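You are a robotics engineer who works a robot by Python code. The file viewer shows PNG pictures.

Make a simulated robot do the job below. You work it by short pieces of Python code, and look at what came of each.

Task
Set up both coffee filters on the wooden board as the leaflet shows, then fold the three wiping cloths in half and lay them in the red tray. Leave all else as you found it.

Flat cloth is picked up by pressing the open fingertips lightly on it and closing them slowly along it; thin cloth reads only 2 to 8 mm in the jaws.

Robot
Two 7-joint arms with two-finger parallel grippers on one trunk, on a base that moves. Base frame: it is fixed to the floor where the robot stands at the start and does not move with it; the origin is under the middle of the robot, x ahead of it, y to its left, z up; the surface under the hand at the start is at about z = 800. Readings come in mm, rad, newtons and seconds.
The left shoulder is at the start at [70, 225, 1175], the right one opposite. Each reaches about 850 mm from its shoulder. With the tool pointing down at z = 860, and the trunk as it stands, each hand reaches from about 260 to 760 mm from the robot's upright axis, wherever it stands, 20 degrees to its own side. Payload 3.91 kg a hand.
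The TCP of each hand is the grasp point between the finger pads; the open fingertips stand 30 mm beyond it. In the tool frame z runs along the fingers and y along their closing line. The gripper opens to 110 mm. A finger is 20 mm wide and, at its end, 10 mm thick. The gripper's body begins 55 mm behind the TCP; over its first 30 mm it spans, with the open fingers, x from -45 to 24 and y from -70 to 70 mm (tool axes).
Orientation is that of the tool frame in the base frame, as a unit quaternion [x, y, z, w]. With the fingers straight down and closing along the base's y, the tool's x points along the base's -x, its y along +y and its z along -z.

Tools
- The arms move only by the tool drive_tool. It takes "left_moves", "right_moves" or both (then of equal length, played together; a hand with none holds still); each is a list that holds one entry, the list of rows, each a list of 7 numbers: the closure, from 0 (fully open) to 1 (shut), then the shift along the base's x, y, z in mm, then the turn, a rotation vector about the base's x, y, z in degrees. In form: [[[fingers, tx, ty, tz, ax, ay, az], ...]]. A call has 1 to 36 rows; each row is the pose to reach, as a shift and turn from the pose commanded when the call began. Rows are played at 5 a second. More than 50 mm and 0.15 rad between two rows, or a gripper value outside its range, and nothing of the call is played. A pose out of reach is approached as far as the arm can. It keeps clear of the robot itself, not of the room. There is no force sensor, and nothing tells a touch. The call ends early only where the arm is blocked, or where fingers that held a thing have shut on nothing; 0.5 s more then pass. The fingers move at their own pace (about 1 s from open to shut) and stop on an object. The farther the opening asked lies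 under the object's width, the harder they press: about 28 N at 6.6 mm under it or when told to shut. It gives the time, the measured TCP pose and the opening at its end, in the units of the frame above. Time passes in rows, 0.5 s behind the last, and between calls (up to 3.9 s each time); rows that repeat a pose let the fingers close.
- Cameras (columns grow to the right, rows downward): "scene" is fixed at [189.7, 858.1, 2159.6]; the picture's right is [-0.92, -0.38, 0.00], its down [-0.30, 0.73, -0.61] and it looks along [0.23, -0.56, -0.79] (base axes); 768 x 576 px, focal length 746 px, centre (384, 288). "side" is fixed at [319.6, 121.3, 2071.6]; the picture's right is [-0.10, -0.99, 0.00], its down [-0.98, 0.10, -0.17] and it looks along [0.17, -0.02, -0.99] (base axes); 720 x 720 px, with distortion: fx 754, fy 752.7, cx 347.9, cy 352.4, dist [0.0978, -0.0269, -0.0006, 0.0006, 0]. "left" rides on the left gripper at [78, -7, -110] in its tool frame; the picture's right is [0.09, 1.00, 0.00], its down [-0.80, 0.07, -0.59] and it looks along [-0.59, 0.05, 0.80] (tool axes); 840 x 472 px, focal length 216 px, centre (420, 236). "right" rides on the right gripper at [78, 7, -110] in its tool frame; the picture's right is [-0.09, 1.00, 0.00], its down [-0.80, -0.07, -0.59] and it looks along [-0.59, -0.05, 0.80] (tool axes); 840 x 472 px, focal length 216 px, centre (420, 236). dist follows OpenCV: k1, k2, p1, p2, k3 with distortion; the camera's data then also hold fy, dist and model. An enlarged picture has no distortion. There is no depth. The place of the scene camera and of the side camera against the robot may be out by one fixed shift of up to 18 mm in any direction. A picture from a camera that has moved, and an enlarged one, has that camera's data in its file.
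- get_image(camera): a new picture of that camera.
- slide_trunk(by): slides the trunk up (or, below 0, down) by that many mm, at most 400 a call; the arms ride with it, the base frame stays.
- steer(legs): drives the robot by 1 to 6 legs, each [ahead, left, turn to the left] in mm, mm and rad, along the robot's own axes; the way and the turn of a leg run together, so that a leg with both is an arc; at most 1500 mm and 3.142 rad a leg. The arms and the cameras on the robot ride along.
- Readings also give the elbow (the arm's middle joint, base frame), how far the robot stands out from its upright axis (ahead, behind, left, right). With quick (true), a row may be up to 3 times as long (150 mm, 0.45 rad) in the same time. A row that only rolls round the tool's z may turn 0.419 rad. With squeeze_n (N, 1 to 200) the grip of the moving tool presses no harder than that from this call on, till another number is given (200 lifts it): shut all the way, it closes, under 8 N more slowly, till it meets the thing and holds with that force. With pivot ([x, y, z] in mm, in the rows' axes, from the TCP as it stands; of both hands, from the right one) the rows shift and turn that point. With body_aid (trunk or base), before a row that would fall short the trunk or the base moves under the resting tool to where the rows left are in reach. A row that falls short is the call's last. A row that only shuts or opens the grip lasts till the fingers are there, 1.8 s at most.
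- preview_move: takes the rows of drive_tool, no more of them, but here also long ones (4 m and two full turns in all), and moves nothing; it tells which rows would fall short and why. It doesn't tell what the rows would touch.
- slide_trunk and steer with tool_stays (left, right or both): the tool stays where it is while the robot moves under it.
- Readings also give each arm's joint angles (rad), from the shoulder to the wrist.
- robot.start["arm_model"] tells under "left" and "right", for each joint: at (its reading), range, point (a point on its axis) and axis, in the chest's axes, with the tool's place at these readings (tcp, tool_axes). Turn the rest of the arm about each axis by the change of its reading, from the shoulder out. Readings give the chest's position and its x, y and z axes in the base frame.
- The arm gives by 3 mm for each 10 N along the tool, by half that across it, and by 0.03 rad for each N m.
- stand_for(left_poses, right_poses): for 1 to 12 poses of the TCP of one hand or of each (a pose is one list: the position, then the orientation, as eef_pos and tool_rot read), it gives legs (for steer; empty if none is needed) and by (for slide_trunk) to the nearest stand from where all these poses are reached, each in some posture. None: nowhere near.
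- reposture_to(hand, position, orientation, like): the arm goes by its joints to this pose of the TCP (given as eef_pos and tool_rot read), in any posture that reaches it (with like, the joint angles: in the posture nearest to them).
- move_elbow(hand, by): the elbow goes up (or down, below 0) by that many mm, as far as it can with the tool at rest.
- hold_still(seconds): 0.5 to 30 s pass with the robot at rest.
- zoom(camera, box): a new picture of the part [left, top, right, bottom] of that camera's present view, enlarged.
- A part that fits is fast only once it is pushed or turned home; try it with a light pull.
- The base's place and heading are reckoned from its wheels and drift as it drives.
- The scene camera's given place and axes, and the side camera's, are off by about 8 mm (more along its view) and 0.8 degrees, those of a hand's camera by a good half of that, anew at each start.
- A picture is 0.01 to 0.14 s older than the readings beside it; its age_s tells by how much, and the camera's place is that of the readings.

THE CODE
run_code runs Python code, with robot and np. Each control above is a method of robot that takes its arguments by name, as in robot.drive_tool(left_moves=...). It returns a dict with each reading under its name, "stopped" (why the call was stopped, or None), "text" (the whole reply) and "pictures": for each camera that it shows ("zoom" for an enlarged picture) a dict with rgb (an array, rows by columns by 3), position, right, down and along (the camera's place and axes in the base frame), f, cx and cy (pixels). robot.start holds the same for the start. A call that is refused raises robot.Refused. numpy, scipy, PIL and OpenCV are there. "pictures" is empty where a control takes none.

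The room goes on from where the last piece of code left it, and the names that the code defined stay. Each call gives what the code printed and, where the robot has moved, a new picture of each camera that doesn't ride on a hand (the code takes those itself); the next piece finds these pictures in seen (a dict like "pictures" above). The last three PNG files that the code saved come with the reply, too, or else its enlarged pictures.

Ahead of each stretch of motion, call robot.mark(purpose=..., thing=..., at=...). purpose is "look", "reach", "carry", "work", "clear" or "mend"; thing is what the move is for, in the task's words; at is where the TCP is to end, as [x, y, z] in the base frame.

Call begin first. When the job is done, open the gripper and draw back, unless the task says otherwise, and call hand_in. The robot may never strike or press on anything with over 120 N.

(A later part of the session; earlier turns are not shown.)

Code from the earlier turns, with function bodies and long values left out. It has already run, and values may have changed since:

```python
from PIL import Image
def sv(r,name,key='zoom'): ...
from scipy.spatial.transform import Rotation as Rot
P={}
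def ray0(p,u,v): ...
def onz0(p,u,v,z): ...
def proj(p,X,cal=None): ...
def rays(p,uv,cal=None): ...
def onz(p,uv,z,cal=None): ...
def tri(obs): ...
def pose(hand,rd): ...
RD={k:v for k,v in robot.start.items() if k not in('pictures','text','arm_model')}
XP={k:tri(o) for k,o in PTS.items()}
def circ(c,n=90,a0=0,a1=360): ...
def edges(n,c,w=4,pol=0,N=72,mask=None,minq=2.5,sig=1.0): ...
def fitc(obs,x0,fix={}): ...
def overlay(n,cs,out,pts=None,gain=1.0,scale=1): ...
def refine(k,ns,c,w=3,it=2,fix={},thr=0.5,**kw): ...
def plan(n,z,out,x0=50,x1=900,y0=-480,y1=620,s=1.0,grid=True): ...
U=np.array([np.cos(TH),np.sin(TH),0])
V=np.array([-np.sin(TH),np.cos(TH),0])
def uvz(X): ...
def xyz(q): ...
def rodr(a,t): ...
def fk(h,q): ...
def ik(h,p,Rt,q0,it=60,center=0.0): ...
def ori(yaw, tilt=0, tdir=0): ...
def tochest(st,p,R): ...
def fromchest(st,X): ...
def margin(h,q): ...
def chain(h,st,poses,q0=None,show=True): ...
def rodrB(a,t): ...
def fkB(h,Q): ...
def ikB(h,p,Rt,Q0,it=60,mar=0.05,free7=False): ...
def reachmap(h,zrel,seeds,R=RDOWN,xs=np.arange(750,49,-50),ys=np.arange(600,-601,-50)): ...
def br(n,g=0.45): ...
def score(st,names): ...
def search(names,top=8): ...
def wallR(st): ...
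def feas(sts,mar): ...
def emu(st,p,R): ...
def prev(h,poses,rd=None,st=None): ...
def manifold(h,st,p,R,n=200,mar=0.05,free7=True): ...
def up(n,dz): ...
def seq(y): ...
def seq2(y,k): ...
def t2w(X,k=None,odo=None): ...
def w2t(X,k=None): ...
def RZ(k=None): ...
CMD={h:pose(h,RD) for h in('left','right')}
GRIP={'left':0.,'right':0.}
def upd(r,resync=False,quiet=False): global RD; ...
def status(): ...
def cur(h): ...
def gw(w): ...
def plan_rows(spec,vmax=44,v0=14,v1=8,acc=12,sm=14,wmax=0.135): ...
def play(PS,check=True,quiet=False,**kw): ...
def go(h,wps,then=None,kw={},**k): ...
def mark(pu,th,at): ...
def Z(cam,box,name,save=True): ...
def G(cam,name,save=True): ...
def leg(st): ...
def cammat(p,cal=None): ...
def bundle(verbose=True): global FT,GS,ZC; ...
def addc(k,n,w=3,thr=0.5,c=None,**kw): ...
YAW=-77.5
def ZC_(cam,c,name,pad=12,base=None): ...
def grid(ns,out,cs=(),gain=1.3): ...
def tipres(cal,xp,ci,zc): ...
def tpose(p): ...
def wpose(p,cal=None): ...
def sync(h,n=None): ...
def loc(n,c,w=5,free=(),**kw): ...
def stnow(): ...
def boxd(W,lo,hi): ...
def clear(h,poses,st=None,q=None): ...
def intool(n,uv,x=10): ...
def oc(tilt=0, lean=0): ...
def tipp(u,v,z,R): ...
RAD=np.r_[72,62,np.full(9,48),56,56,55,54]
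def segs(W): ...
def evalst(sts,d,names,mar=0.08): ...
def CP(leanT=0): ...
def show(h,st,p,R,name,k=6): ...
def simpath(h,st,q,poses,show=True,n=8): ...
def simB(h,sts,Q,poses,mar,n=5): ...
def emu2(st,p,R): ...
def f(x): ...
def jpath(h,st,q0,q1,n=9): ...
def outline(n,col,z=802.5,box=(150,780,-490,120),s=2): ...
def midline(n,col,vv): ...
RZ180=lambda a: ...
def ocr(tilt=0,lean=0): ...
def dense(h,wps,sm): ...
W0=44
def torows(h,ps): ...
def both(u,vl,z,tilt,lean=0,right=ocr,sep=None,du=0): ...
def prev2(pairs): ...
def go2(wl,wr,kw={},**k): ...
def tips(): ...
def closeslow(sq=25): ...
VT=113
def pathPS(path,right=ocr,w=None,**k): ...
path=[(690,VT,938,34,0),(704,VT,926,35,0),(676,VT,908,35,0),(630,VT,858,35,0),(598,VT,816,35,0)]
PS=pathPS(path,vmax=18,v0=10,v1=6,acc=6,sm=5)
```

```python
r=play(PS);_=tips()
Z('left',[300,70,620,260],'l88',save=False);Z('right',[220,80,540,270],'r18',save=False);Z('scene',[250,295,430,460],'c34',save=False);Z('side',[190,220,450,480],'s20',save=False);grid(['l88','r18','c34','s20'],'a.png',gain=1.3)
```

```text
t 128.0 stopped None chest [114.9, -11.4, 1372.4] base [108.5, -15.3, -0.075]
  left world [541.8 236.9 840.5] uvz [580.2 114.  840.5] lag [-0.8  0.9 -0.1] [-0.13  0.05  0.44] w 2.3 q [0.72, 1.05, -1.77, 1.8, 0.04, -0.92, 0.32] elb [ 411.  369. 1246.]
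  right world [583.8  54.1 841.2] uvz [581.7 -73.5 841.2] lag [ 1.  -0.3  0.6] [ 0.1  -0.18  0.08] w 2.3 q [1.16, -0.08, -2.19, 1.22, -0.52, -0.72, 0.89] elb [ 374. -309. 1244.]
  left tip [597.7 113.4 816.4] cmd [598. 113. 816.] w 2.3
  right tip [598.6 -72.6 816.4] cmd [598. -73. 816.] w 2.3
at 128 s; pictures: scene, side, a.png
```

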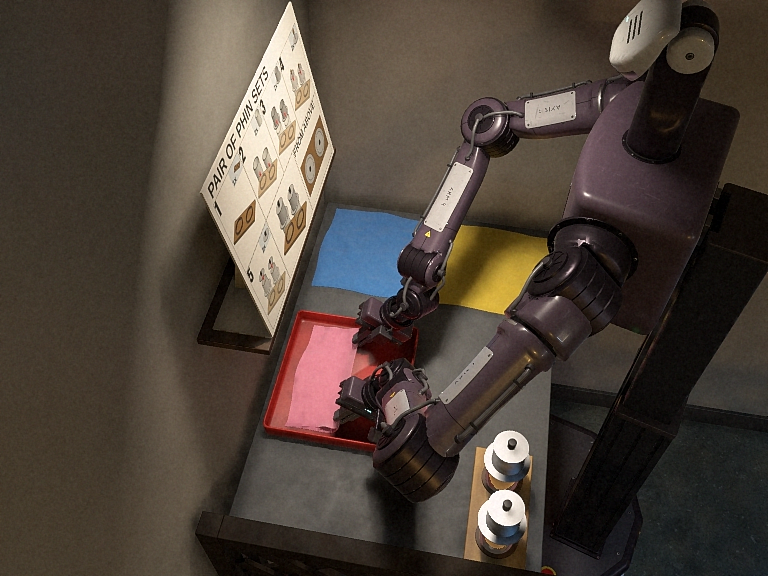

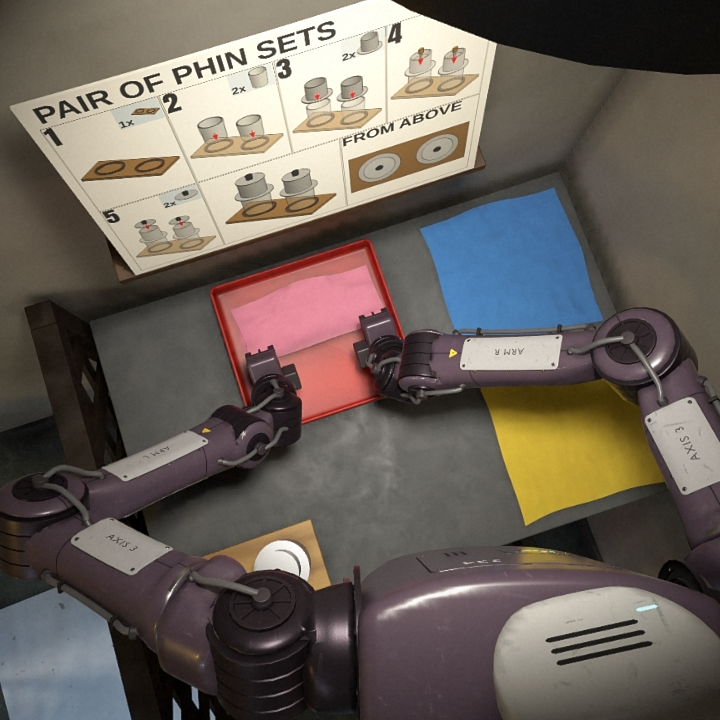

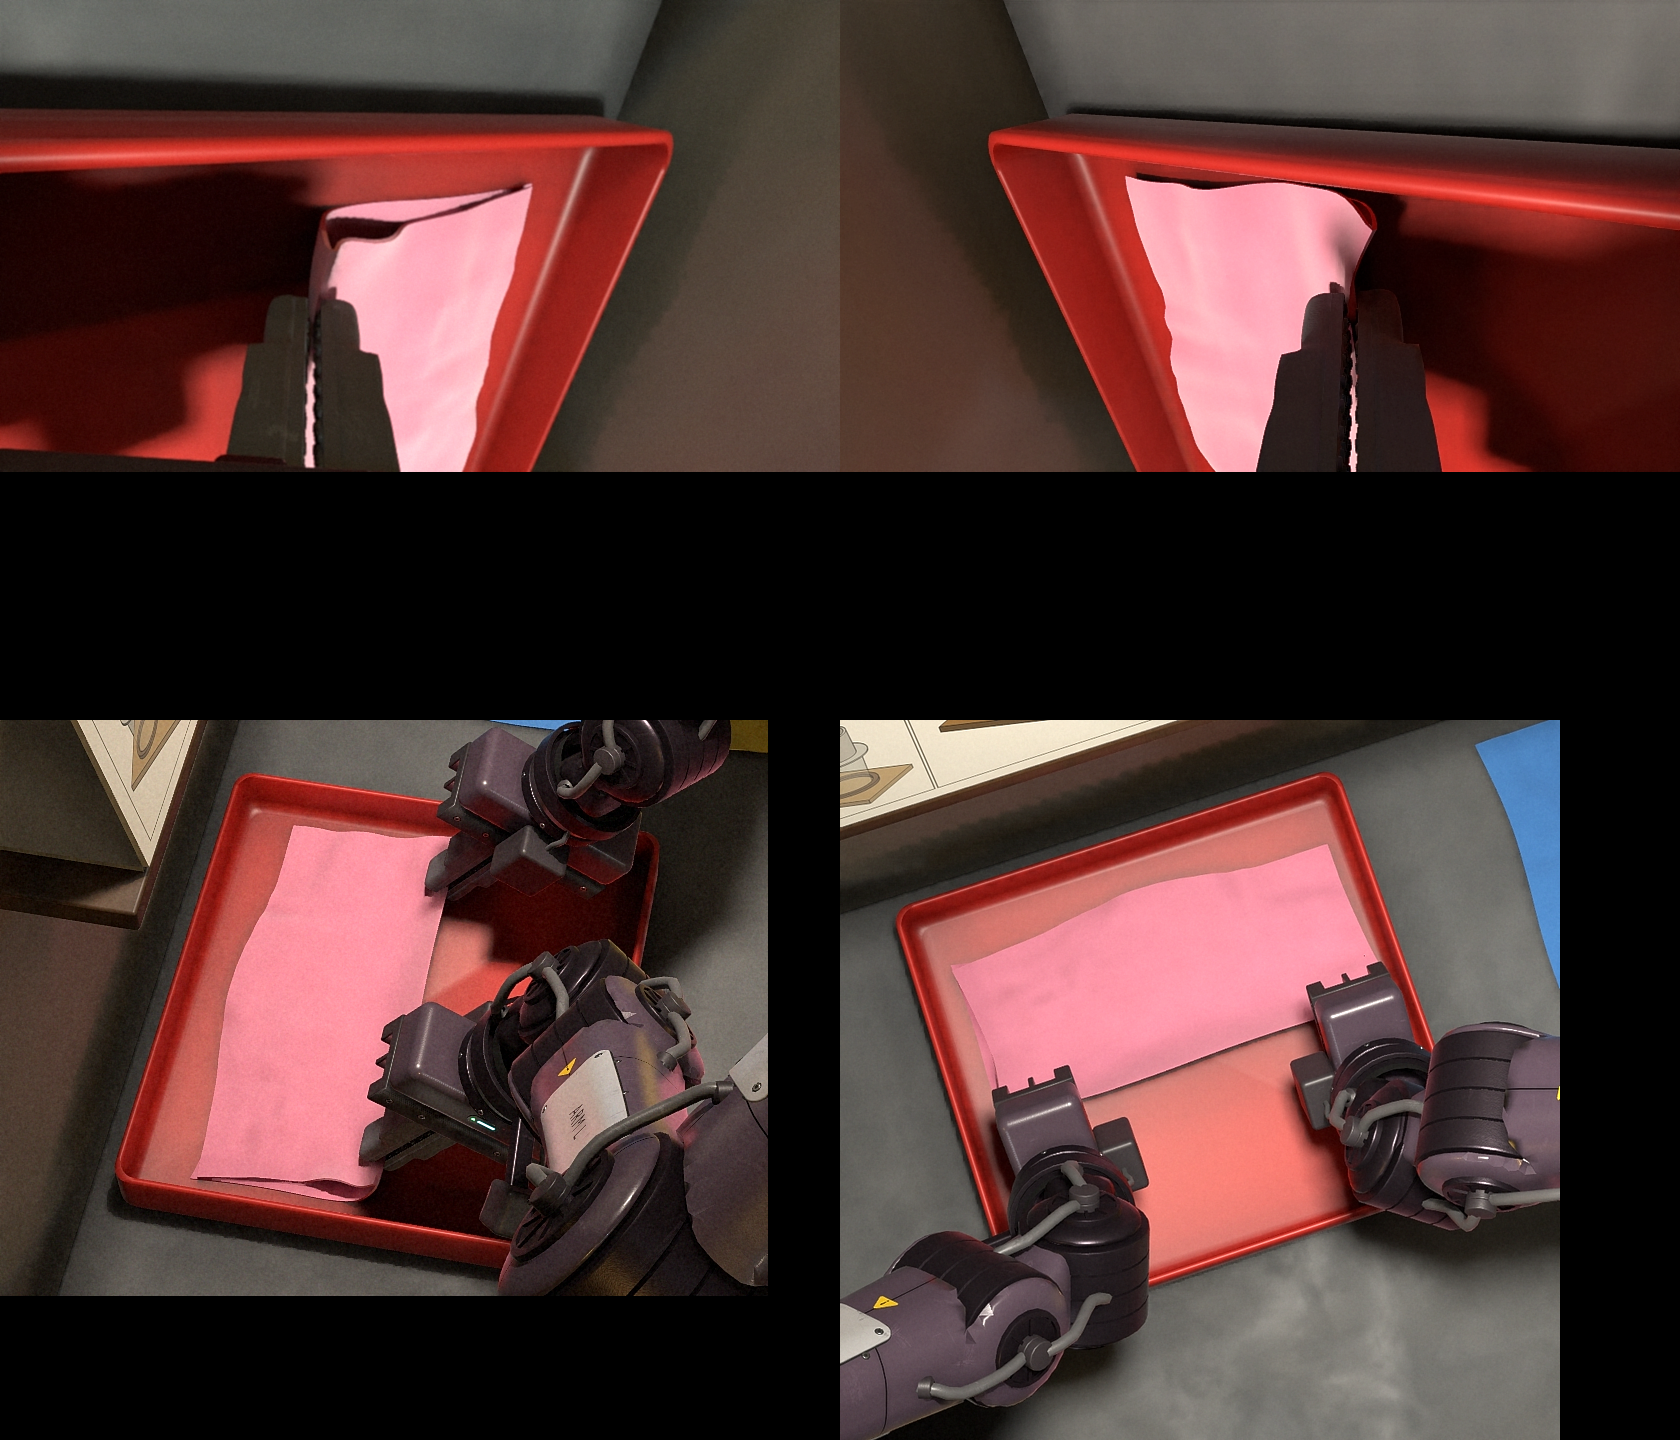

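```python
mark('clear','pink cloth',both(545,VT,880,28)[0][0])
def release(u,vl,z,right,out):
    B=both(u,vl,z+1.5,35,right=right);PS={'left':[B[0]+(gw(14),)],'right':[B[1]+(gw(14),)]}
    keep=dict(CMD),dict(GRIP)
    for h in PS: CMD[h]=(w2t(PS[h][0][0]),RZ().inv()*PS[h][0][1]);GRIP[h]=gw(14)
    P2=pathPS([(u-8,vl,z+4,35,0,16),(u-28,vl,z+14,35,0,18)]+out,right=right,vmax=30,v0=5,v1=8,acc=6,sm=5)
    CMD.update(keep[0]);GRIP.update(keep[1])
    return {h:PS[h]*2+P2[h] for h in PS}
PS=release(598,VT,816,ocr,[(548,VT,875,27,0,W0)]);print(len(PS['left']))
r=play(PS)
Z('scene',[250,295,430,460],'c35',save=False);Z('side',[190,220,450,480],'s21',save=False);grid(['c35','s21'],'a.png',gain=1.2)
def swivel(h,st,q,n=60,step=0.08,prt=4):
    t,R,_,_=fk(h,q);last=None;out=[]
    for i in range(n):
        tt,_,pts,axs=fk(h,q);J=np.vstack([np.cross(axs,tt-pts).T/300,axs.T]);nv=np.linalg.svd(J)[2][-1]
        if last is None: nv*=-np.sign(fk(h,q+0.01*nv)[2][3][2]-pts[3][2])
        else: nv*=np.sign(nv@last)
        last=nv;q=ikB(h,t,R,(q+step*nv)[None],it=5,mar=0.0)[0][0];W=uvz(fromchest(st,fk(h,q)[2]));S=segs(W[None])[0];out.append((q,W[3]))
        if i%prt==0: print(q.round(2),'elb',W[3].round(0),'wall %.0f mar %.2f'%((S[:,1]-RAD+486).min(),margin(h,q).min()))
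    return out
sw=swivel('right',stnow(),np.array(RD['right_joint angles']),n=72)
```

```text
9
t 130.4 stopped None chest [114.9, -11.2, 1372.1] base [108.5, -15.3, -0.075]
  left world [496.7 227.  901.5] uvz [534.1 114.1 901.5] lag [-0.5  1.1 -0.2] [-0.11 -0.1   0.29] w 44.2 q [0.74, 1.21, -1.61, 2.09, -0.44, -0.96, 0.61] elb [ 395.  397. 1280.]
  right world [538.6  43.8 902.4] uvz [535.3 -73.8 902.4] lag [ 1.1 -0.6  0.7] [ 0.19 -0.3   0.19] w 44.5 q [1.24, 0.03, -1.99, 1.51, -0.87, -0.74, 1.05] elb [ 377. -345. 1266.]
[ 1.2   0.05 -1.95  1.51 -0.88 -0.77  1.01] elb [ 373. -349. 1258.] wall 65 mar 0.46
[ 1.06  0.12 -1.78  1.51 -0.89 -0.88  0.82] elb [ 349. -363. 1222.] wall 51 mar 0.53
[ 0.91  0.17 -1.62  1.51 -0.86 -0.99  0.62] elb [ 323. -369. 1189.] wall 45 mar 0.57
[ 0.77  0.2  -1.47  1.52 -0.78 -1.08  0.4 ] elb [ 295. -370. 1161.] wall 44 mar 0.60
[ 0.65  0.22 -1.36  1.54 -0.66 -1.15  0.17] elb [ 268. -367. 1138.] wall 47 mar 0.62
[ 0.54  0.22 -1.27  1.56 -0.51 -1.2  -0.06] elb [ 244. -360. 1121.] wall 54 mar 0.62
[ 0.45  0.21 -1.21  1.58 -0.33 -1.23 -0.3 ] elb [ 223. -352. 1107.] wall 62 mar 0.61
[ 0.37  0.19 -1.16  1.59 -0.13 -1.24 -0.54] elb [ 205. -341. 1097.] wall 73 mar 0.59
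[ 0.29  0.16 -1.13  1.59  0.07 -1.24 -0.77] elb [ 189. -327. 1089.] wall 87 mar 0.56
[ 0.23  0.12 -1.09  1.58  0.26 -1.23 -1.01] elb [ 176. -310. 1082.] wall 104 mar 0.52
[ 0.16  0.06 -1.05  1.57  0.45 -1.21 -1.25] elb [ 163. -288. 1077.] wall 126 mar 0.46
[ 0.09 -0.01 -0.99  1.55  0.62 -1.17 -1.49] elb [ 151. -261. 1075.] wall 153 mar 0.39
[ 0.02 -0.11 -0.91  1.53  0.75 -1.1  -1.73] elb [ 138. -229. 1076.] wall 185 mar 0.29
[-0.06 -0.23 -0.8   1.51  0.84 -1.01 -1.96] elb [ 126. -191. 1083.] wall 223 mar 0.17
[-0.15 -0.36 -0.68  1.51  0.89 -0.9  -2.18] elb [ 117. -149. 1097.] wall 265 mar 0.04
[-0.17 -0.4  -0.65  1.51  0.89 -0.87 -2.23] elb [ 115. -139. 1102.] wall 275 mar 0.00
[-0.17 -0.4  -0.65  1.51  0.89 -0.87 -2.23] elb [ 115. -139. 1102.] wall 275 mar 0.00
[-0.17 -0.4  -0.65  1.51  0.89 -0.87 -2.23] elb [ 115. -139. 1102.] wall 275 mar 0.00
at 130 s; pictures: scene, side, a.png
```

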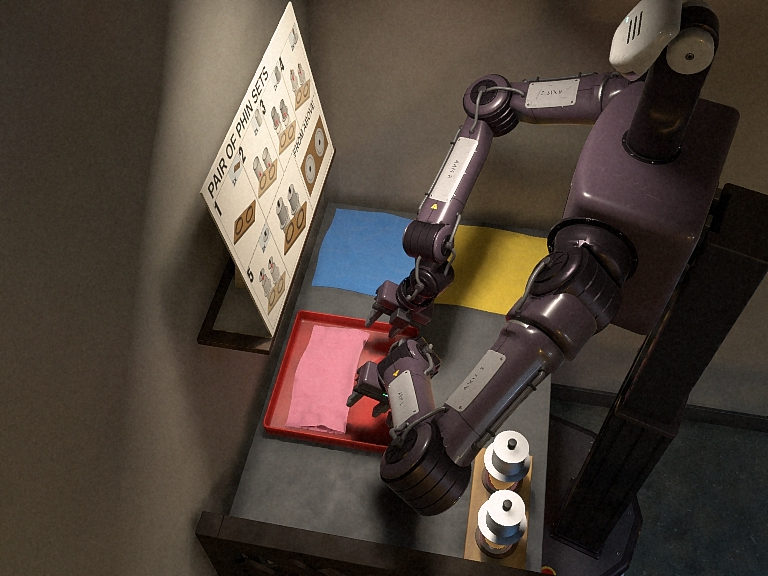

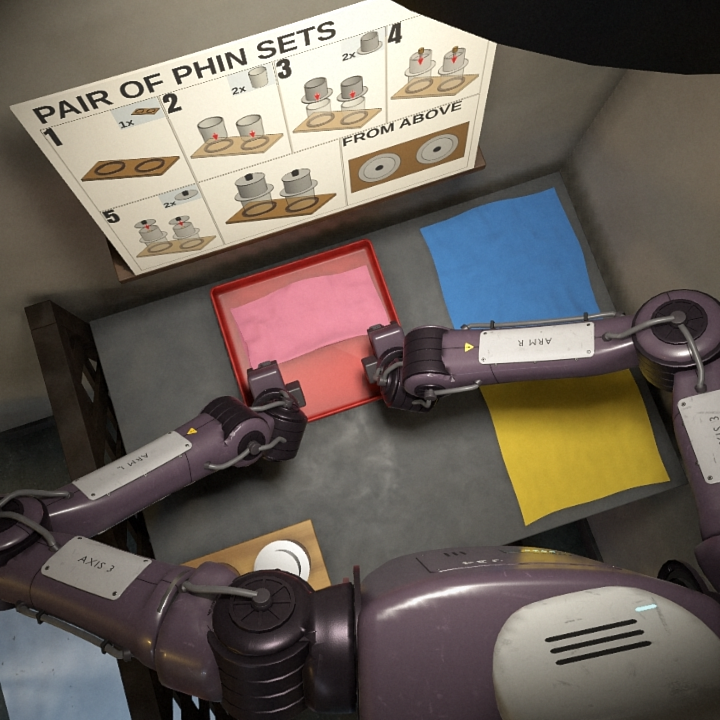

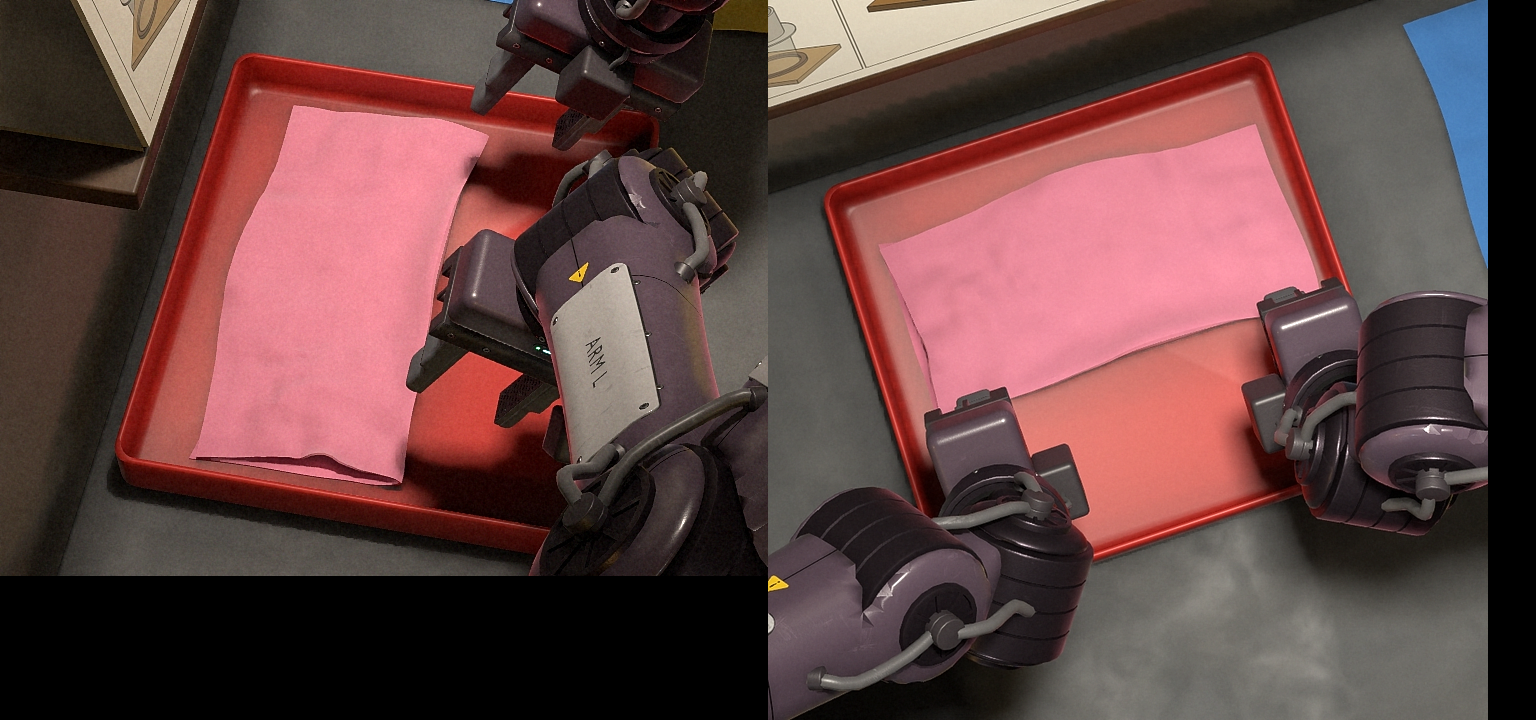

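```python
us,vs,m,_=outline('s21','pink',z=807,box=(460,750,-130,175));print('pink u',us[m.any(1)][[0,-1]],'v',vs[m.any(0)][[0,-1]])
mark('reach','yellow cloth',xyz([320,-413,831]))
r=robot.move_elbow(hand='right',by=-188);upd(r)
sync('left');sync('right')
def orr(tilt,roll,lean=0): return Rot.from_rotvec(np.radians(-tilt)*V)*Rot.from_rotvec(np.radians(-lean)*U)*ori(YAW-180-roll)
LEAN=2
YL=(324,-238);YR=(320,-414)
specR=[(xyz([470,-180,915]),orr(15,65)),(xyz([390,-300,910]),orr(5,135,1)),(tipp(326,-405,845,oc(0,LEAN)),oc(0,LEAN)),(tipp(*YR,818,oc(0,LEAN)),oc(0,LEAN))]
specL=[(xyz([470,30,915]),oc(15)),(xyz([390,-95,910]),oc(5,1)),(tipp(330,-225,845,oc(0,LEAN)),oc(0,LEAN)),(tipp(*YL,818,oc(0,LEAN)),oc(0,LEAN))]
PS=plan_rows({'left':specL,'right':specR},wmax=0.24,sm=14,vmax=42);print(len(PS['right']))
print(robot.preview_move(left_moves=[torows('left',PS['left'])],right_moves=[torows('right',PS['right'])])['text'])
_=clear('right',PS['right'][1::2]);_=clear('left',PS['left'][1::3])
```

```text
pink u [580.5 708.5] v [-106.5  146. ]
t 133.0 stopped None chest [113.8, -11.2, 1372.5] base [108.5, -15.3, -0.075]
  left world [496.6 227.1 901.2] uvz [534.  114.3 901.2] lag [-0.6  1.2 -0.5] [-0.11 -0.1   0.29] w 44.2 q [0.74, 1.21, -1.61, 2.08, -0.44, -0.96, 0.61] elb [ 396.  396. 1280.]
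  right world [538.8  43.6 902.3] uvz [535.5 -74.  902.3] lag [ 1.3 -0.8  0.6] [0.16 0.19 0.11] w 44.5 q [0.21, 0.1, -1.07, 1.57, 0.3, -1.23, -1.07] elb [ 171. -304. 1081.]
sync left [-0.2  0.5 -0.1] [-0.04 -0.08  0.35]
sync right [0.8 0.  0.4] [0.2  0.24 0.05]
18
every row is in reach
[522. -94. 905.] err 0 shelf 199 wall 110 elb [ 155. -301. 1078.] j5 [ 373. -116. 1069.] [ 0.15  0.11 -1.01  1.62  0.38 -1.28 -0.99]
[ 497. -136.  910.] err 0 shelf 203 wall 113 elb [ 124. -298. 1074.] j5 [ 358. -135. 1078.] [ 0.04  0.12 -0.9   1.73  0.55 -1.36 -0.83]
[ 470. -179.  914.] err 0 shelf 209 wall 124 elb [  93. -287. 1073.] j5 [ 348. -160. 1089.] [-0.07  0.11 -0.75  1.83  0.7  -1.43 -0.69]
[ 441. -224.  913.] err 0 shelf 226 wall 108 elb [  79. -303. 1075.] j5 [ 337. -181. 1090.] [-0.1   0.18 -0.72  1.88  0.93 -1.5  -0.48]
[ 410. -270.  911.] err 0 shelf 243 wall 96 elb [  66. -315. 1078.] j5 [ 332. -211. 1090.] [-0.14  0.22 -0.64  1.92  1.14 -1.58 -0.28]
[ 378. -319.  904.] err 0 shelf 274 wall 94 elb [  51. -317. 1081.] j5 [ 328. -248. 1083.] [-0.19  0.24 -0.5   1.93  1.3  -1.64 -0.12]
[ 345. -373.  885.] err 0 shelf 304 wall 71 elb [  42. -298. 1080.] j5 [ 328. -291. 1068.] [-0.24  0.17 -0.29  1.88  1.43 -1.61 -0.06]
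[ 325. -405.  867.] err 0 shelf 310 wall 38 elb [  56. -255. 1076.] j5 [ 333. -324. 1057.] [-0.24  0.01 -0.05  1.81  1.43 -1.53 -0.12]
[ 320. -413.  848.] err 0 shelf 313 wall 30 elb [  83. -205. 1080.] j5 [ 336. -334. 1050.] [-0.21 -0.2   0.15  1.77  1.3  -1.37 -0.22]
[522.  97. 904.] err 0 shelf 149 wall 533 elb [ 404.  387. 1269.] j5 [ 463.  142. 1133.] [ 0.73  1.15 -1.55  2.08 -0.62 -0.97  0.76]
[484.  48. 912.] err 0 shelf 139 wall 484 elb [ 425.  344. 1229.] j5 [ 468.   73. 1150.] [ 0.7   0.94 -1.41  2.07 -1.11 -0.98  1.16]
[441. -16. 913.] err 0 shelf 140 wall 417 elb [ 448.  273. 1191.] j5 [ 454.  -11. 1155.] [ 0.73  0.66 -1.42  1.99 -1.44 -0.94  1.51]
[395. -87. 910.] err 0 shelf 90 wall 334 elb [ 492.  176. 1217.] j5 [ 418.  -94. 1161.] [ 1.    0.37 -1.73  1.88 -1.38 -0.71  1.79]
[ 348. -186.  885.] err 0 shelf 119 wall 241 elb [ 463.   82. 1193.] j5 [ 386. -187. 1136.] [ 0.93  0.04 -1.72  1.54 -1.34 -0.66  1.77]
[ 326. -233.  855.] err 0 shelf 149 wall 199 elb [ 434.   39. 1183.] j5 [ 370. -229. 1105.] [ 0.88 -0.13 -1.75  1.29 -1.24 -0.64  1.67]
at 133 s; pictures: scene, side
```

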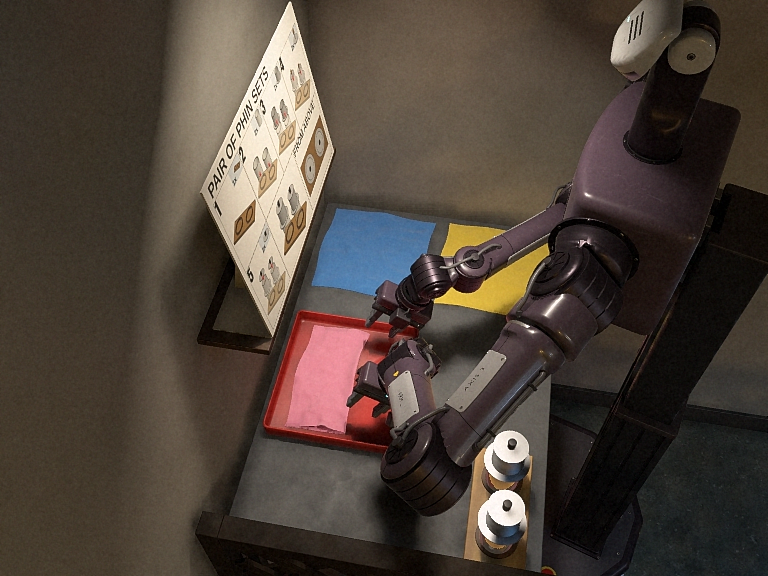

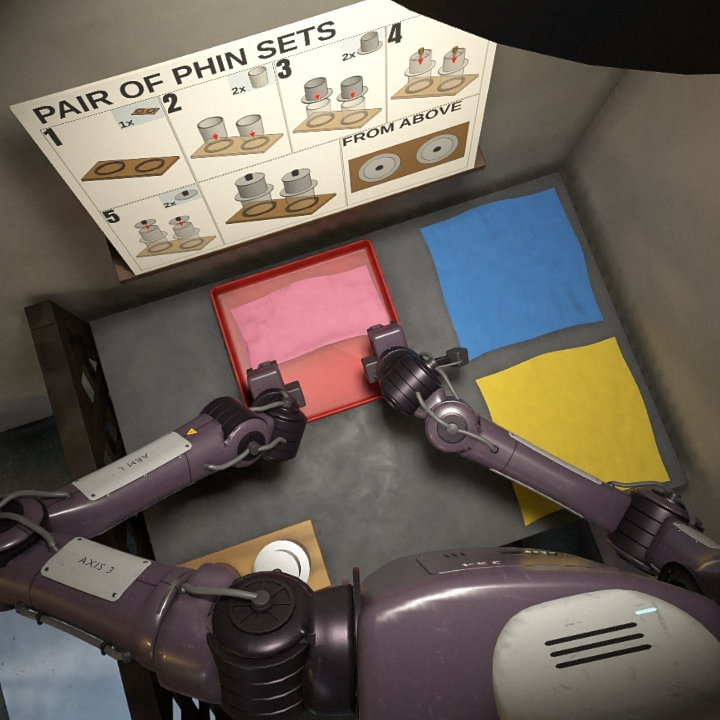

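```python
Z('side',[330,300,490,460],'s22',save=False);Z('scene',[350,240,490,350],'c36',save=False)
t,R=cur('right');pts=[]
for x in(-45,-55,-65):
    for y in(-20,20):
        for z in(-90,-130): pts.append(t+R.apply([x,y,z]))
pts+= [t+R.apply([x,7,-120]) for x in(78,90,100,110)]+[t+R.apply([x,0,-190]) for x in(-45,-55,-65)]
a=[overlay(n,[],None,pts=proj(P[n],np.array(pts)),gain=1.6) for n in('s22','c36')]
Image.fromarray(a[0]).resize((1080,1080)).save('a.png');Image.fromarray(a[1]).resize((1152,864)).save('b.png')
```

```text
at 133 s; pictures: a.png, b.png
```

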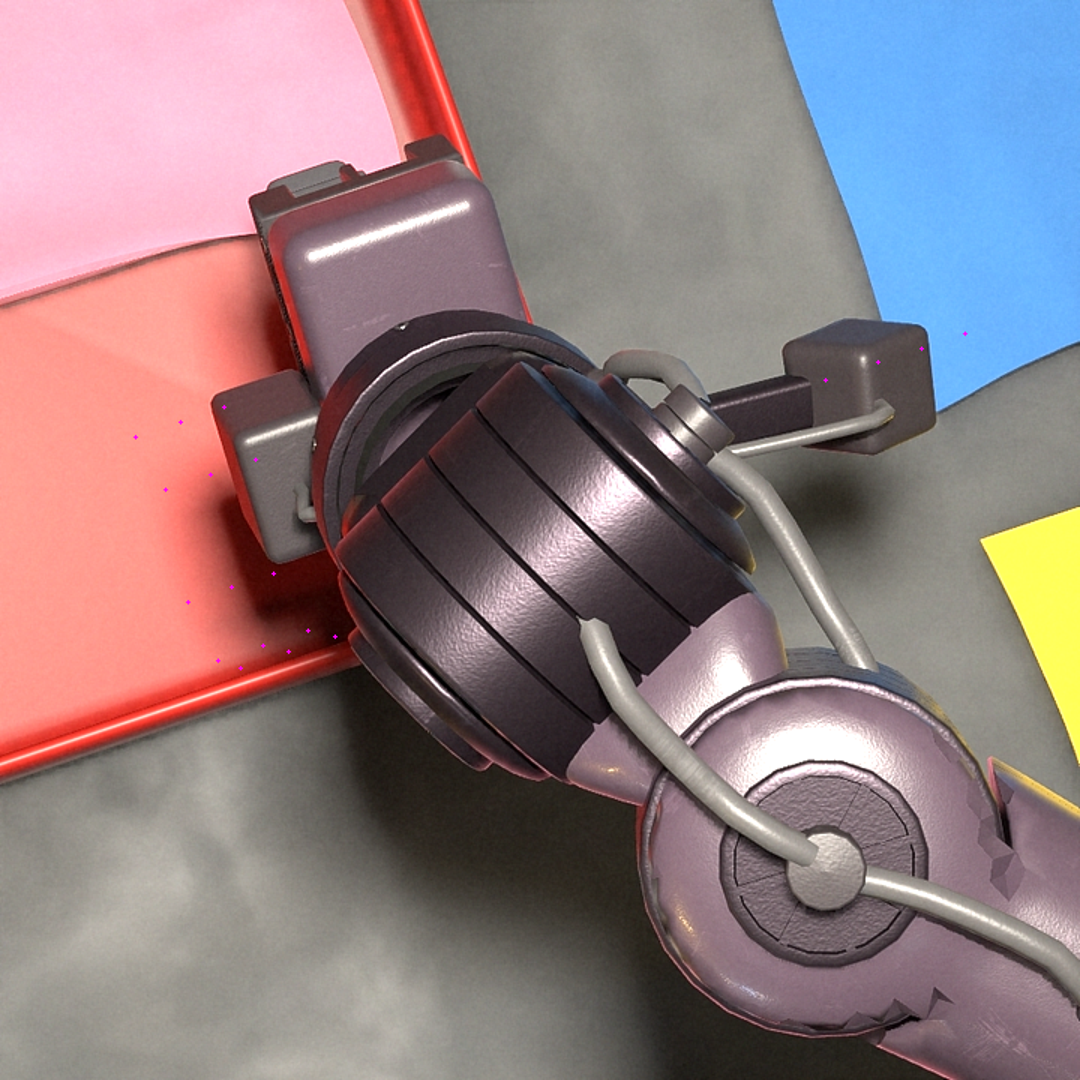

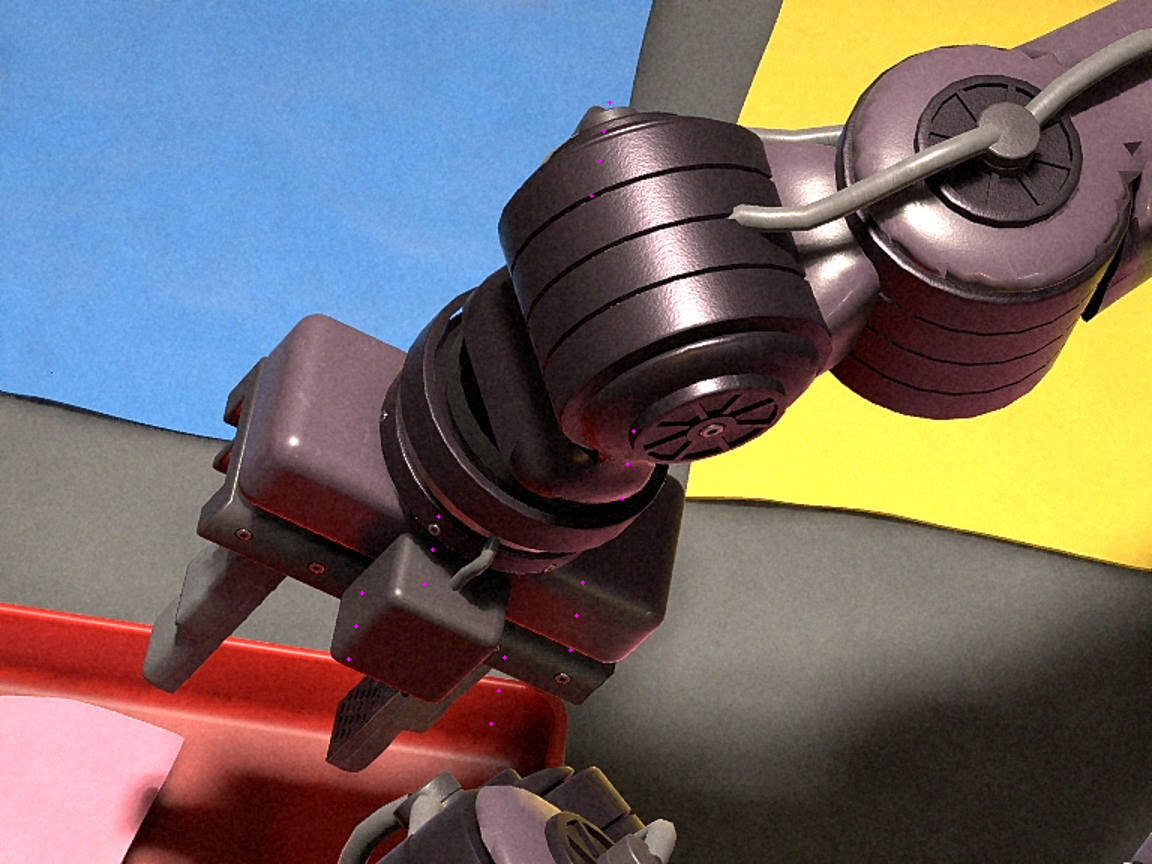

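```python
r=play(PS,quick=True)
if r:
    G('left','l89',save=False);G('right','r19',save=False);Z('left',[200,20,640,260],'l90',save=False);Z('right',[200,20,640,260],'r20',save=False);Z('side',[440,300,720,580],'s23',save=False)
    _=tips()
    line=xyz(np.array([[324+(v+238)/176*4,v,802.5] for v in range(-465,-205,6)]))
    Image.fromarray(np.vstack([overlay(n,[],None,pts=proj(P[n],np.vstack([line]+[XP[k] for k in XP if k[:3]=='yel'])),gain=1.4) for n in('l90','r20')])).save('a.png');grid(['s23'],'b.png',gain=1.5)
```

```text
t 137.8 stopped None chest [113.6, -15.1, 1372.5] base [108.5, -15.3, -0.075]
  left world [ 367.3 -160.6  848.5] uvz [ 323.8 -236.3  848.5] lag [-0.3  0.6  0.5] [ 0.05 -0.1   0.22] w 44.2 q [0.98, -0.18, -1.9, 1.3, -1.16, -0.51, 1.77] elb [ 444.   20. 1205.]
  right world [ 402.1 -333.8  848.7] uvz [ 320.4 -412.9  848.7] lag [0.4 0.1 0.7] [-0.09  0.45 -0.04] w 44.5 q [-0.29, -0.1, 0.07, 1.82, 1.11, -1.44, 0.07] elb [  51. -223. 1081.]
  left tip [ 324.  -238.4  818.5] cmd [ 324. -238.  818.] w 44.2
  right tip [ 319.7 -414.1  818.9] cmd [ 320. -414.  818.] w 44.5
at 138 s; pictures: scene, side, a.png, b.png
```

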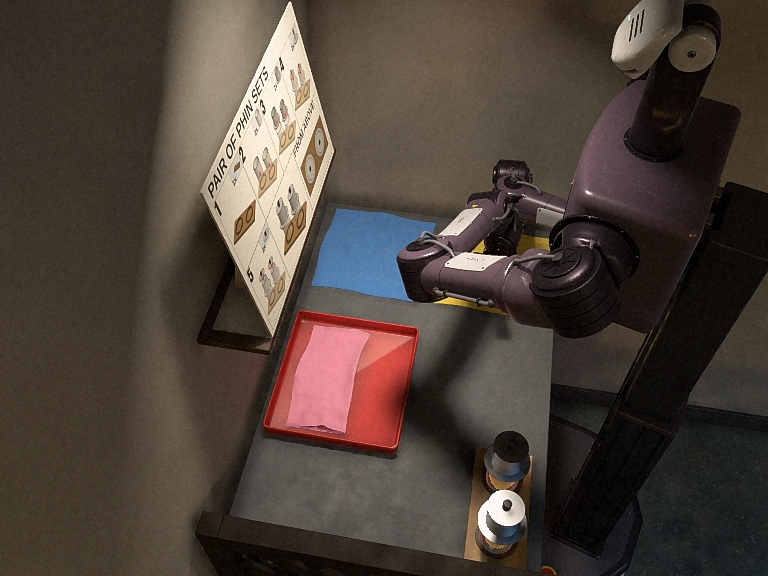

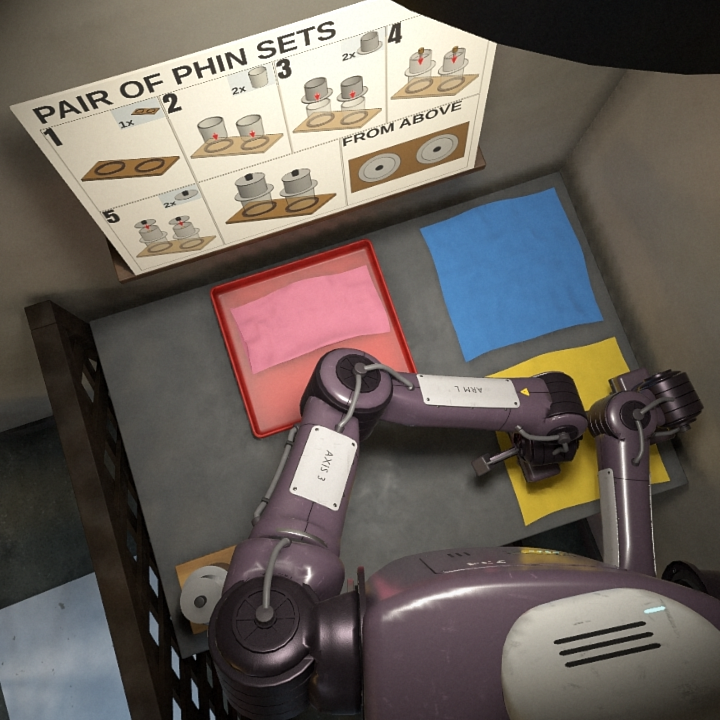

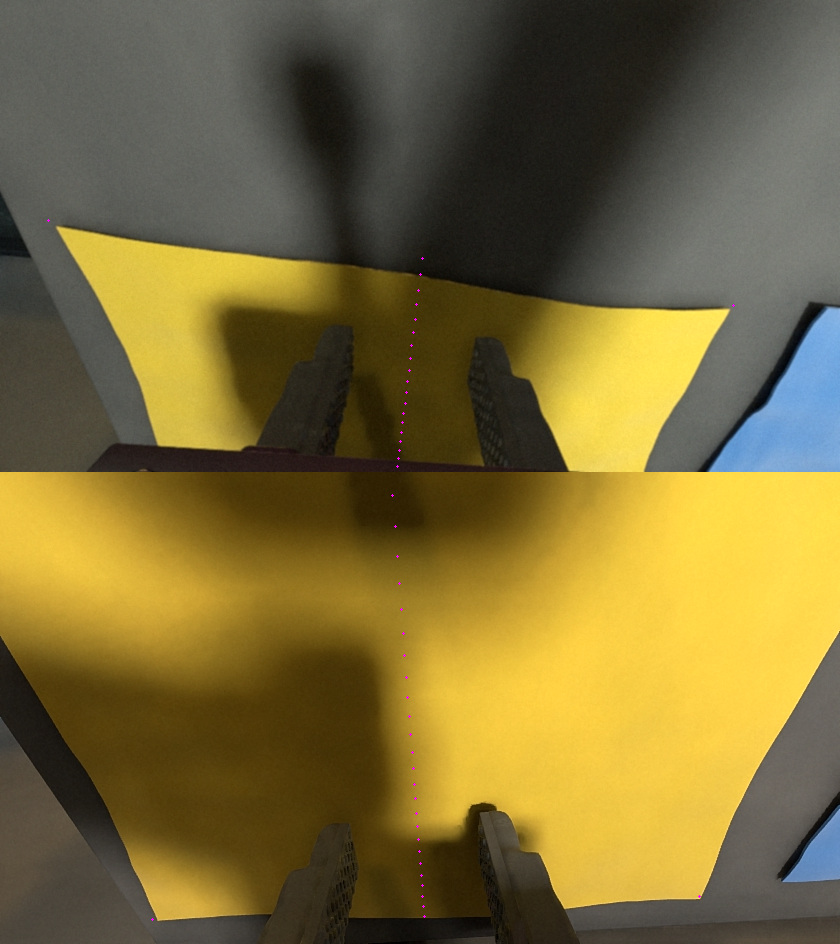

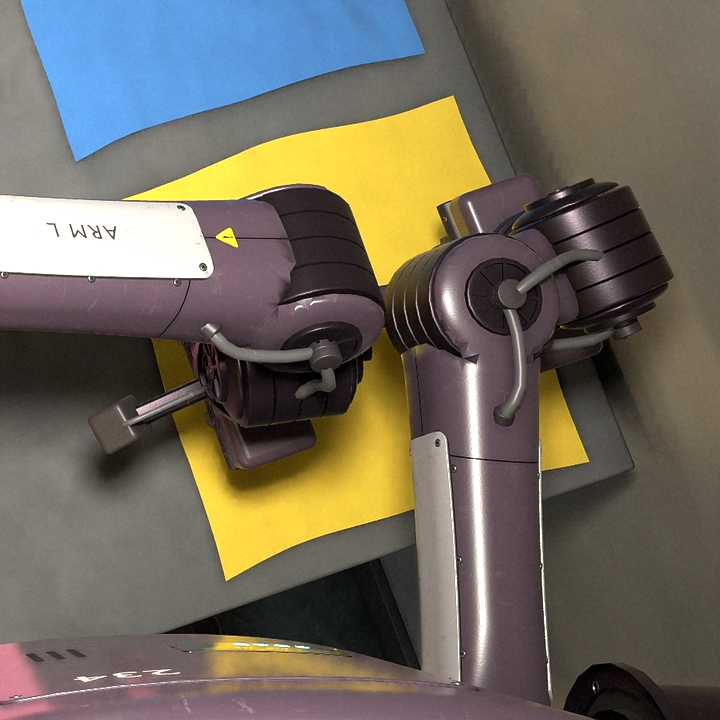

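```python
print(uvz(onz('l90',[(56,226),(728,309)],803)).round(1),uvz(onz('r20',[(157,448),(702,426)],803)).round(1))
SEP=176;VT=121
pathY=[(328,-232,850,0,2),(365,-165,925,4,2),(420,-30,958,12,0),(520,100,958,24,0),(610,VT,950,31,0)]
layY=[(649,VT,944,34,0),(663,VT,932,35,0),(635,VT,914,35,0),(589,VT,862,35,0),(557,VT,817,35,0)]
tch=[((tipp(*YL,800,oc(0,LEAN)),oc(0,LEAN)),(tipp(*YR,800,oc(0,LEAN)),oc(0,LEAN)))]
print(prev2(tch+[both(*p,right=oc,du=(-4 if i==0 else 0)) for i,p in enumerate(pathY+layY)]))
st=stnow();_=simpath('right',st,np.array(RD['right_joint angles']),[(str(p[0]),both(*p,right=oc)[1]) for p in pathY+layY[1::3]]);_=simpath('left',st,np.array(RD['left_joint angles']),[(str(p[0]),both(*p,right=oc)[0]) for p in pathY+layY[1::3]])
```

```text
[[ 197.7 -207.7  803. ]
 [ 446.9 -215.3  803. ]] [[ 191.8 -456.8  803. ]
 [ 444.6 -463.7  803. ]]
every row is in reach
328      err 0 shelf 327 wall 26 mar 0.24 [-0.29  0.1  -0.11  1.89  1.22 -1.6   0.19] elb [  32. -281. 1081.] j5 [ 314. -327. 1065.]
365      err 0 shelf 275 wall 30 mar 0.19 [-0.18  0.46 -0.54  2.12  1.21 -1.82  0.74] elb [  37. -384. 1101.] j5 [ 302. -280. 1121.]
420      err 0 shelf 230 wall 22 mar 0.20 [ 0.11  0.43 -1.02  2.13  1.06 -1.77  1.3 ] elb [ 113. -390. 1095.] j5 [ 308. -186. 1144.]
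520      err 0 shelf 177 wall 32 mar 0.26 [ 0.29  0.06 -1.21  1.75  1.   -1.53  1.5 ] elb [ 195. -299. 1087.] j5 [ 361.  -70. 1132.]
610      err 0 shelf 119 wall 125 mar 0.22 [ 0.25 -0.19 -0.97  1.45  0.78 -1.23  1.47] elb [ 205. -229. 1093.] j5 [ 424.  -48. 1124.]
663      err 0 shelf 98 wall 188 mar 0.11 [ 0.28 -0.29 -0.83  1.25  0.61 -1.04  1.52] elb [ 221. -206. 1104.] j5 [ 462.  -52. 1107.]
557      err 0 shelf 117 wall 193 mar 0.14 [-0.   -0.14 -0.9   1.29  0.59 -0.77  1.6 ] elb [ 133. -221. 1078.] j5 [ 357.  -57. 1011.]
328      err 0 shelf 128 wall 195 mar 0.22 [ 1.03 -0.14 -1.85  1.41 -1.24 -0.5   1.83] elb [ 457.   26. 1217.] j5 [ 363. -231. 1136.]
365      err 0 shelf 83 wall 206 mar 0.03 [ 1.18  0.09 -1.77  1.81 -1.44 -0.51  2.03] elb [ 502.   83. 1256.] j5 [ 378. -171. 1212.]
420      err 0 shelf 57 wall 274 mar 0.03 [ 1.37  0.47 -1.92  2.23 -1.44 -0.59  2.09] elb [ 527.  193. 1314.] j5 [ 397.  -50. 1242.]
520      err 0 shelf 60 wall 397 mar 0.05 [ 1.46  1.16 -2.09  2.32 -0.99 -0.85  1.28] elb [ 442.  373. 1349.] j5 [ 460.  116. 1226.]
610      err 0 shelf 94 wall 535 mar 0.22 [ 1.47  1.22 -2.12  2.12 -0.68 -0.81  0.92] elb [ 428.  386. 1352.] j5 [ 507.  154. 1205.]
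663      err 0 shelf 66 wall 553 mar 0.41 [ 1.44  1.14 -2.15  1.96 -0.51 -0.78  0.81] elb [ 445.  370. 1345.] j5 [ 538.  158. 1178.]
557      err 0 shelf 82 wall 553 mar 0.14 [ 1.18  0.94 -2.42  1.87  0.11 -0.97  0.64] elb [ 464.  331. 1288.] j5 [ 437.  171. 1053.]
at 138 s; pictures: scene, side
```

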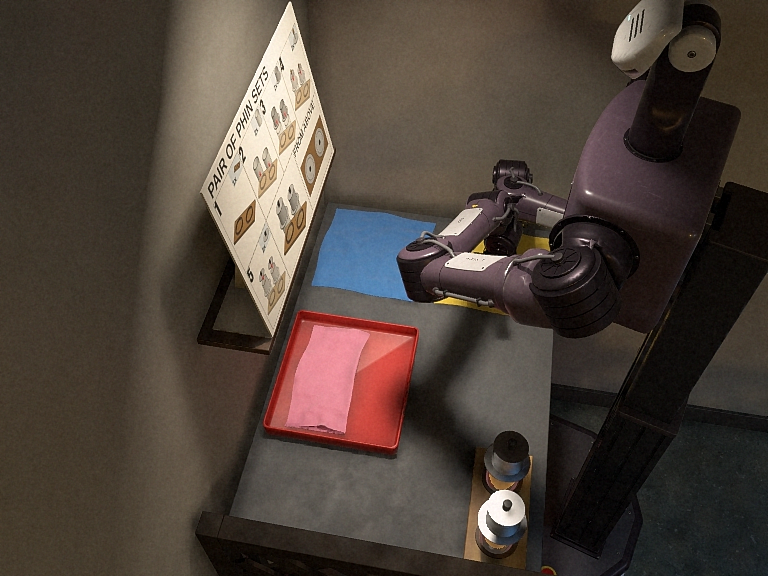

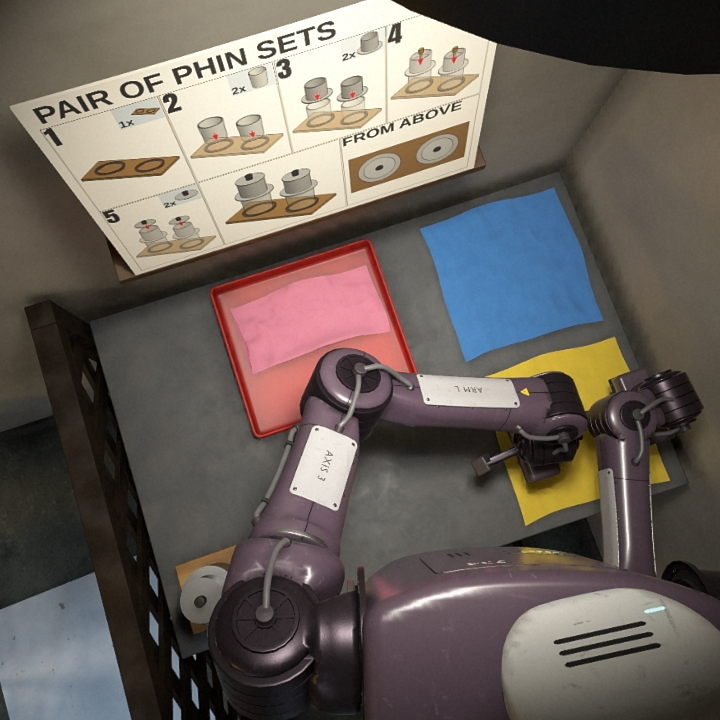

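```python
pathY=[(332,-232,850,0,2),(390,-180,925,0,2),(475,-60,965,5,0),(560,85,962,20,0),(615,VT,952,30,0)]
_=simpath('right',st,np.array(RD['right_joint angles']),[(str(p[0]),both(*p,right=oc)[1]) for p in pathY]);_=simpath('left',st,np.array(RD['left_joint angles']),[(str(p[0]),both(*p,right=oc)[0]) for p in pathY])
sync('left','l89');sync('right','r19')
def pinch(L,R_,o,name,z=799.6):
    mark('reach',name,tipp(*L,801,o))
    r=go2([(tipp(*L,z,o),o,W0)],[(tipp(*R_,z,o),o,W0)],v0=7,v1=3,acc=4,kw=dict(quiet=True))
    T=tips()
    if r is None or r['stopped'] or min(T[0][2],T[1][2])-z<0.8 or max(T[0][2],T[1][2])-z>5: print('touch not as expected');return None
    mark('work',name,tipp(*L,801,o));PS={}
    for h in('left','right'):
        p,R=cur(h);PS[h]=[(p,R,gw(w)) for w in(W0-9,W0-18,W0-27,8,0)]
    r=play(PS,squeeze_n=25);tips();return r
r=pinch((324,-238),(320,-414),oc(0,LEAN),'yellow cloth')
Z('left',[220,60,620,260],'l91',save=False);Z('right',[220,60,620,260],'r21',save=False);Z('side',[440,300,720,580],'s24',save=False);grid(['l91','r21','s24'],'a.png',gain=1.4)
```

```text
332      err 0 shelf 324 wall 26 mar 0.24 [-0.28  0.11 -0.12  1.88  1.22 -1.6   0.2 ] elb [  35. -283. 1080.] j5 [ 317. -327. 1065.]
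390      err 0 shelf 244 wall 22 mar 0.08 [-0.05  0.46 -0.54  2.    1.15 -1.93  0.75] elb [  73. -392. 1098.] j5 [ 342. -298. 1117.]
475      err 0 shelf 148 wall 22 mar 0.05 [ 0.25  0.29 -0.85  1.9   1.04 -1.96  1.12] elb [ 167. -366. 1093.] j5 [ 396. -206. 1150.]
560      err 0 shelf 122 wall 57 mar 0.09 [ 0.32 -0.08 -1.03  1.59  1.05 -1.56  1.27] elb [ 215. -264. 1093.] j5 [ 417.  -69. 1145.]
615      err 0 shelf 110 wall 159 mar 0.14 [ 0.23 -0.27 -0.91  1.41  0.88 -1.2   1.3 ] elb [ 206. -206. 1098.] j5 [ 433.  -36. 1132.]
332      err 0 shelf 127 wall 195 mar 0.23 [ 1.03 -0.13 -1.85  1.4  -1.24 -0.5   1.82] elb [ 458.   27. 1218.] j5 [ 367. -231. 1136.]
390      err 0 shelf 80 wall 206 mar 0.07 [ 1.19  0.11 -1.72  1.71 -1.39 -0.41  1.88] elb [ 505.   90. 1259.] j5 [ 419. -179. 1214.]
475      err 0 shelf 62 wall 265 mar 0.03 [ 1.31  0.54 -1.7   2.   -1.44 -0.4   1.75] elb [ 522.  213. 1303.] j5 [ 478.  -65. 1256.]
560      err 0 shelf 67 wall 383 mar 0.04 [ 1.31  1.11 -1.8   2.17 -1.13 -0.68  1.25] elb [ 449.  364. 1331.] j5 [ 507.  100. 1239.]
615      err 0 shelf 86 wall 521 mar 0.35 [ 1.27  1.25 -1.86  2.11 -0.76 -0.8   0.88] elb [ 418.  392. 1335.] j5 [ 515.  155. 1208.]
sync left [ 0.  -0.4  0.5] [ 0.04 -0.12  0.17]
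sync right [-0.  -0.   0.9] [-0.19  0.41 -0.02]
4 rows
  left tip [ 323.7 -237.9  801.5] cmd [ 324.  -238.   799.6] w 44.2
  right tip [ 320.5 -414.   801.6] cmd [ 320.  -414.   799.6] w 43.2
t 143.4 stopped None chest [112.5, -14.2, 1372.7] base [108.6, -15.2, -0.075]
  left world [ 367.7 -161.   831.7] uvz [ 324.1 -236.8  831.7] lag [0.1 0.2 2.1] [-0.12  0.04 -0.2 ] w 2.3 q [0.96, -0.19, -1.93, 1.24, -1.11, -0.5, 1.71] elb [ 438.   19. 1199.]
  right world [ 402.2 -333.9  831.6] uvz [ 320.4 -413.   831.6] lag [0.5 0.  2. ] [ 0.22 -0.09 -0.03] w 2.1 q [-0.36, -0.12, 0.16, 1.83, 0.53, -1.41, 0.55] elb [  31. -213. 1087.]
  left tip [ 324.2 -238.8  801.8] cmd [ 324.  -238.   799.6] w 2.3
  right tip [ 320.1 -414.1  801.6] cmd [ 320.  -414.   799.6] w 2.1
at 143 s; pictures: scene, side, a.png
```

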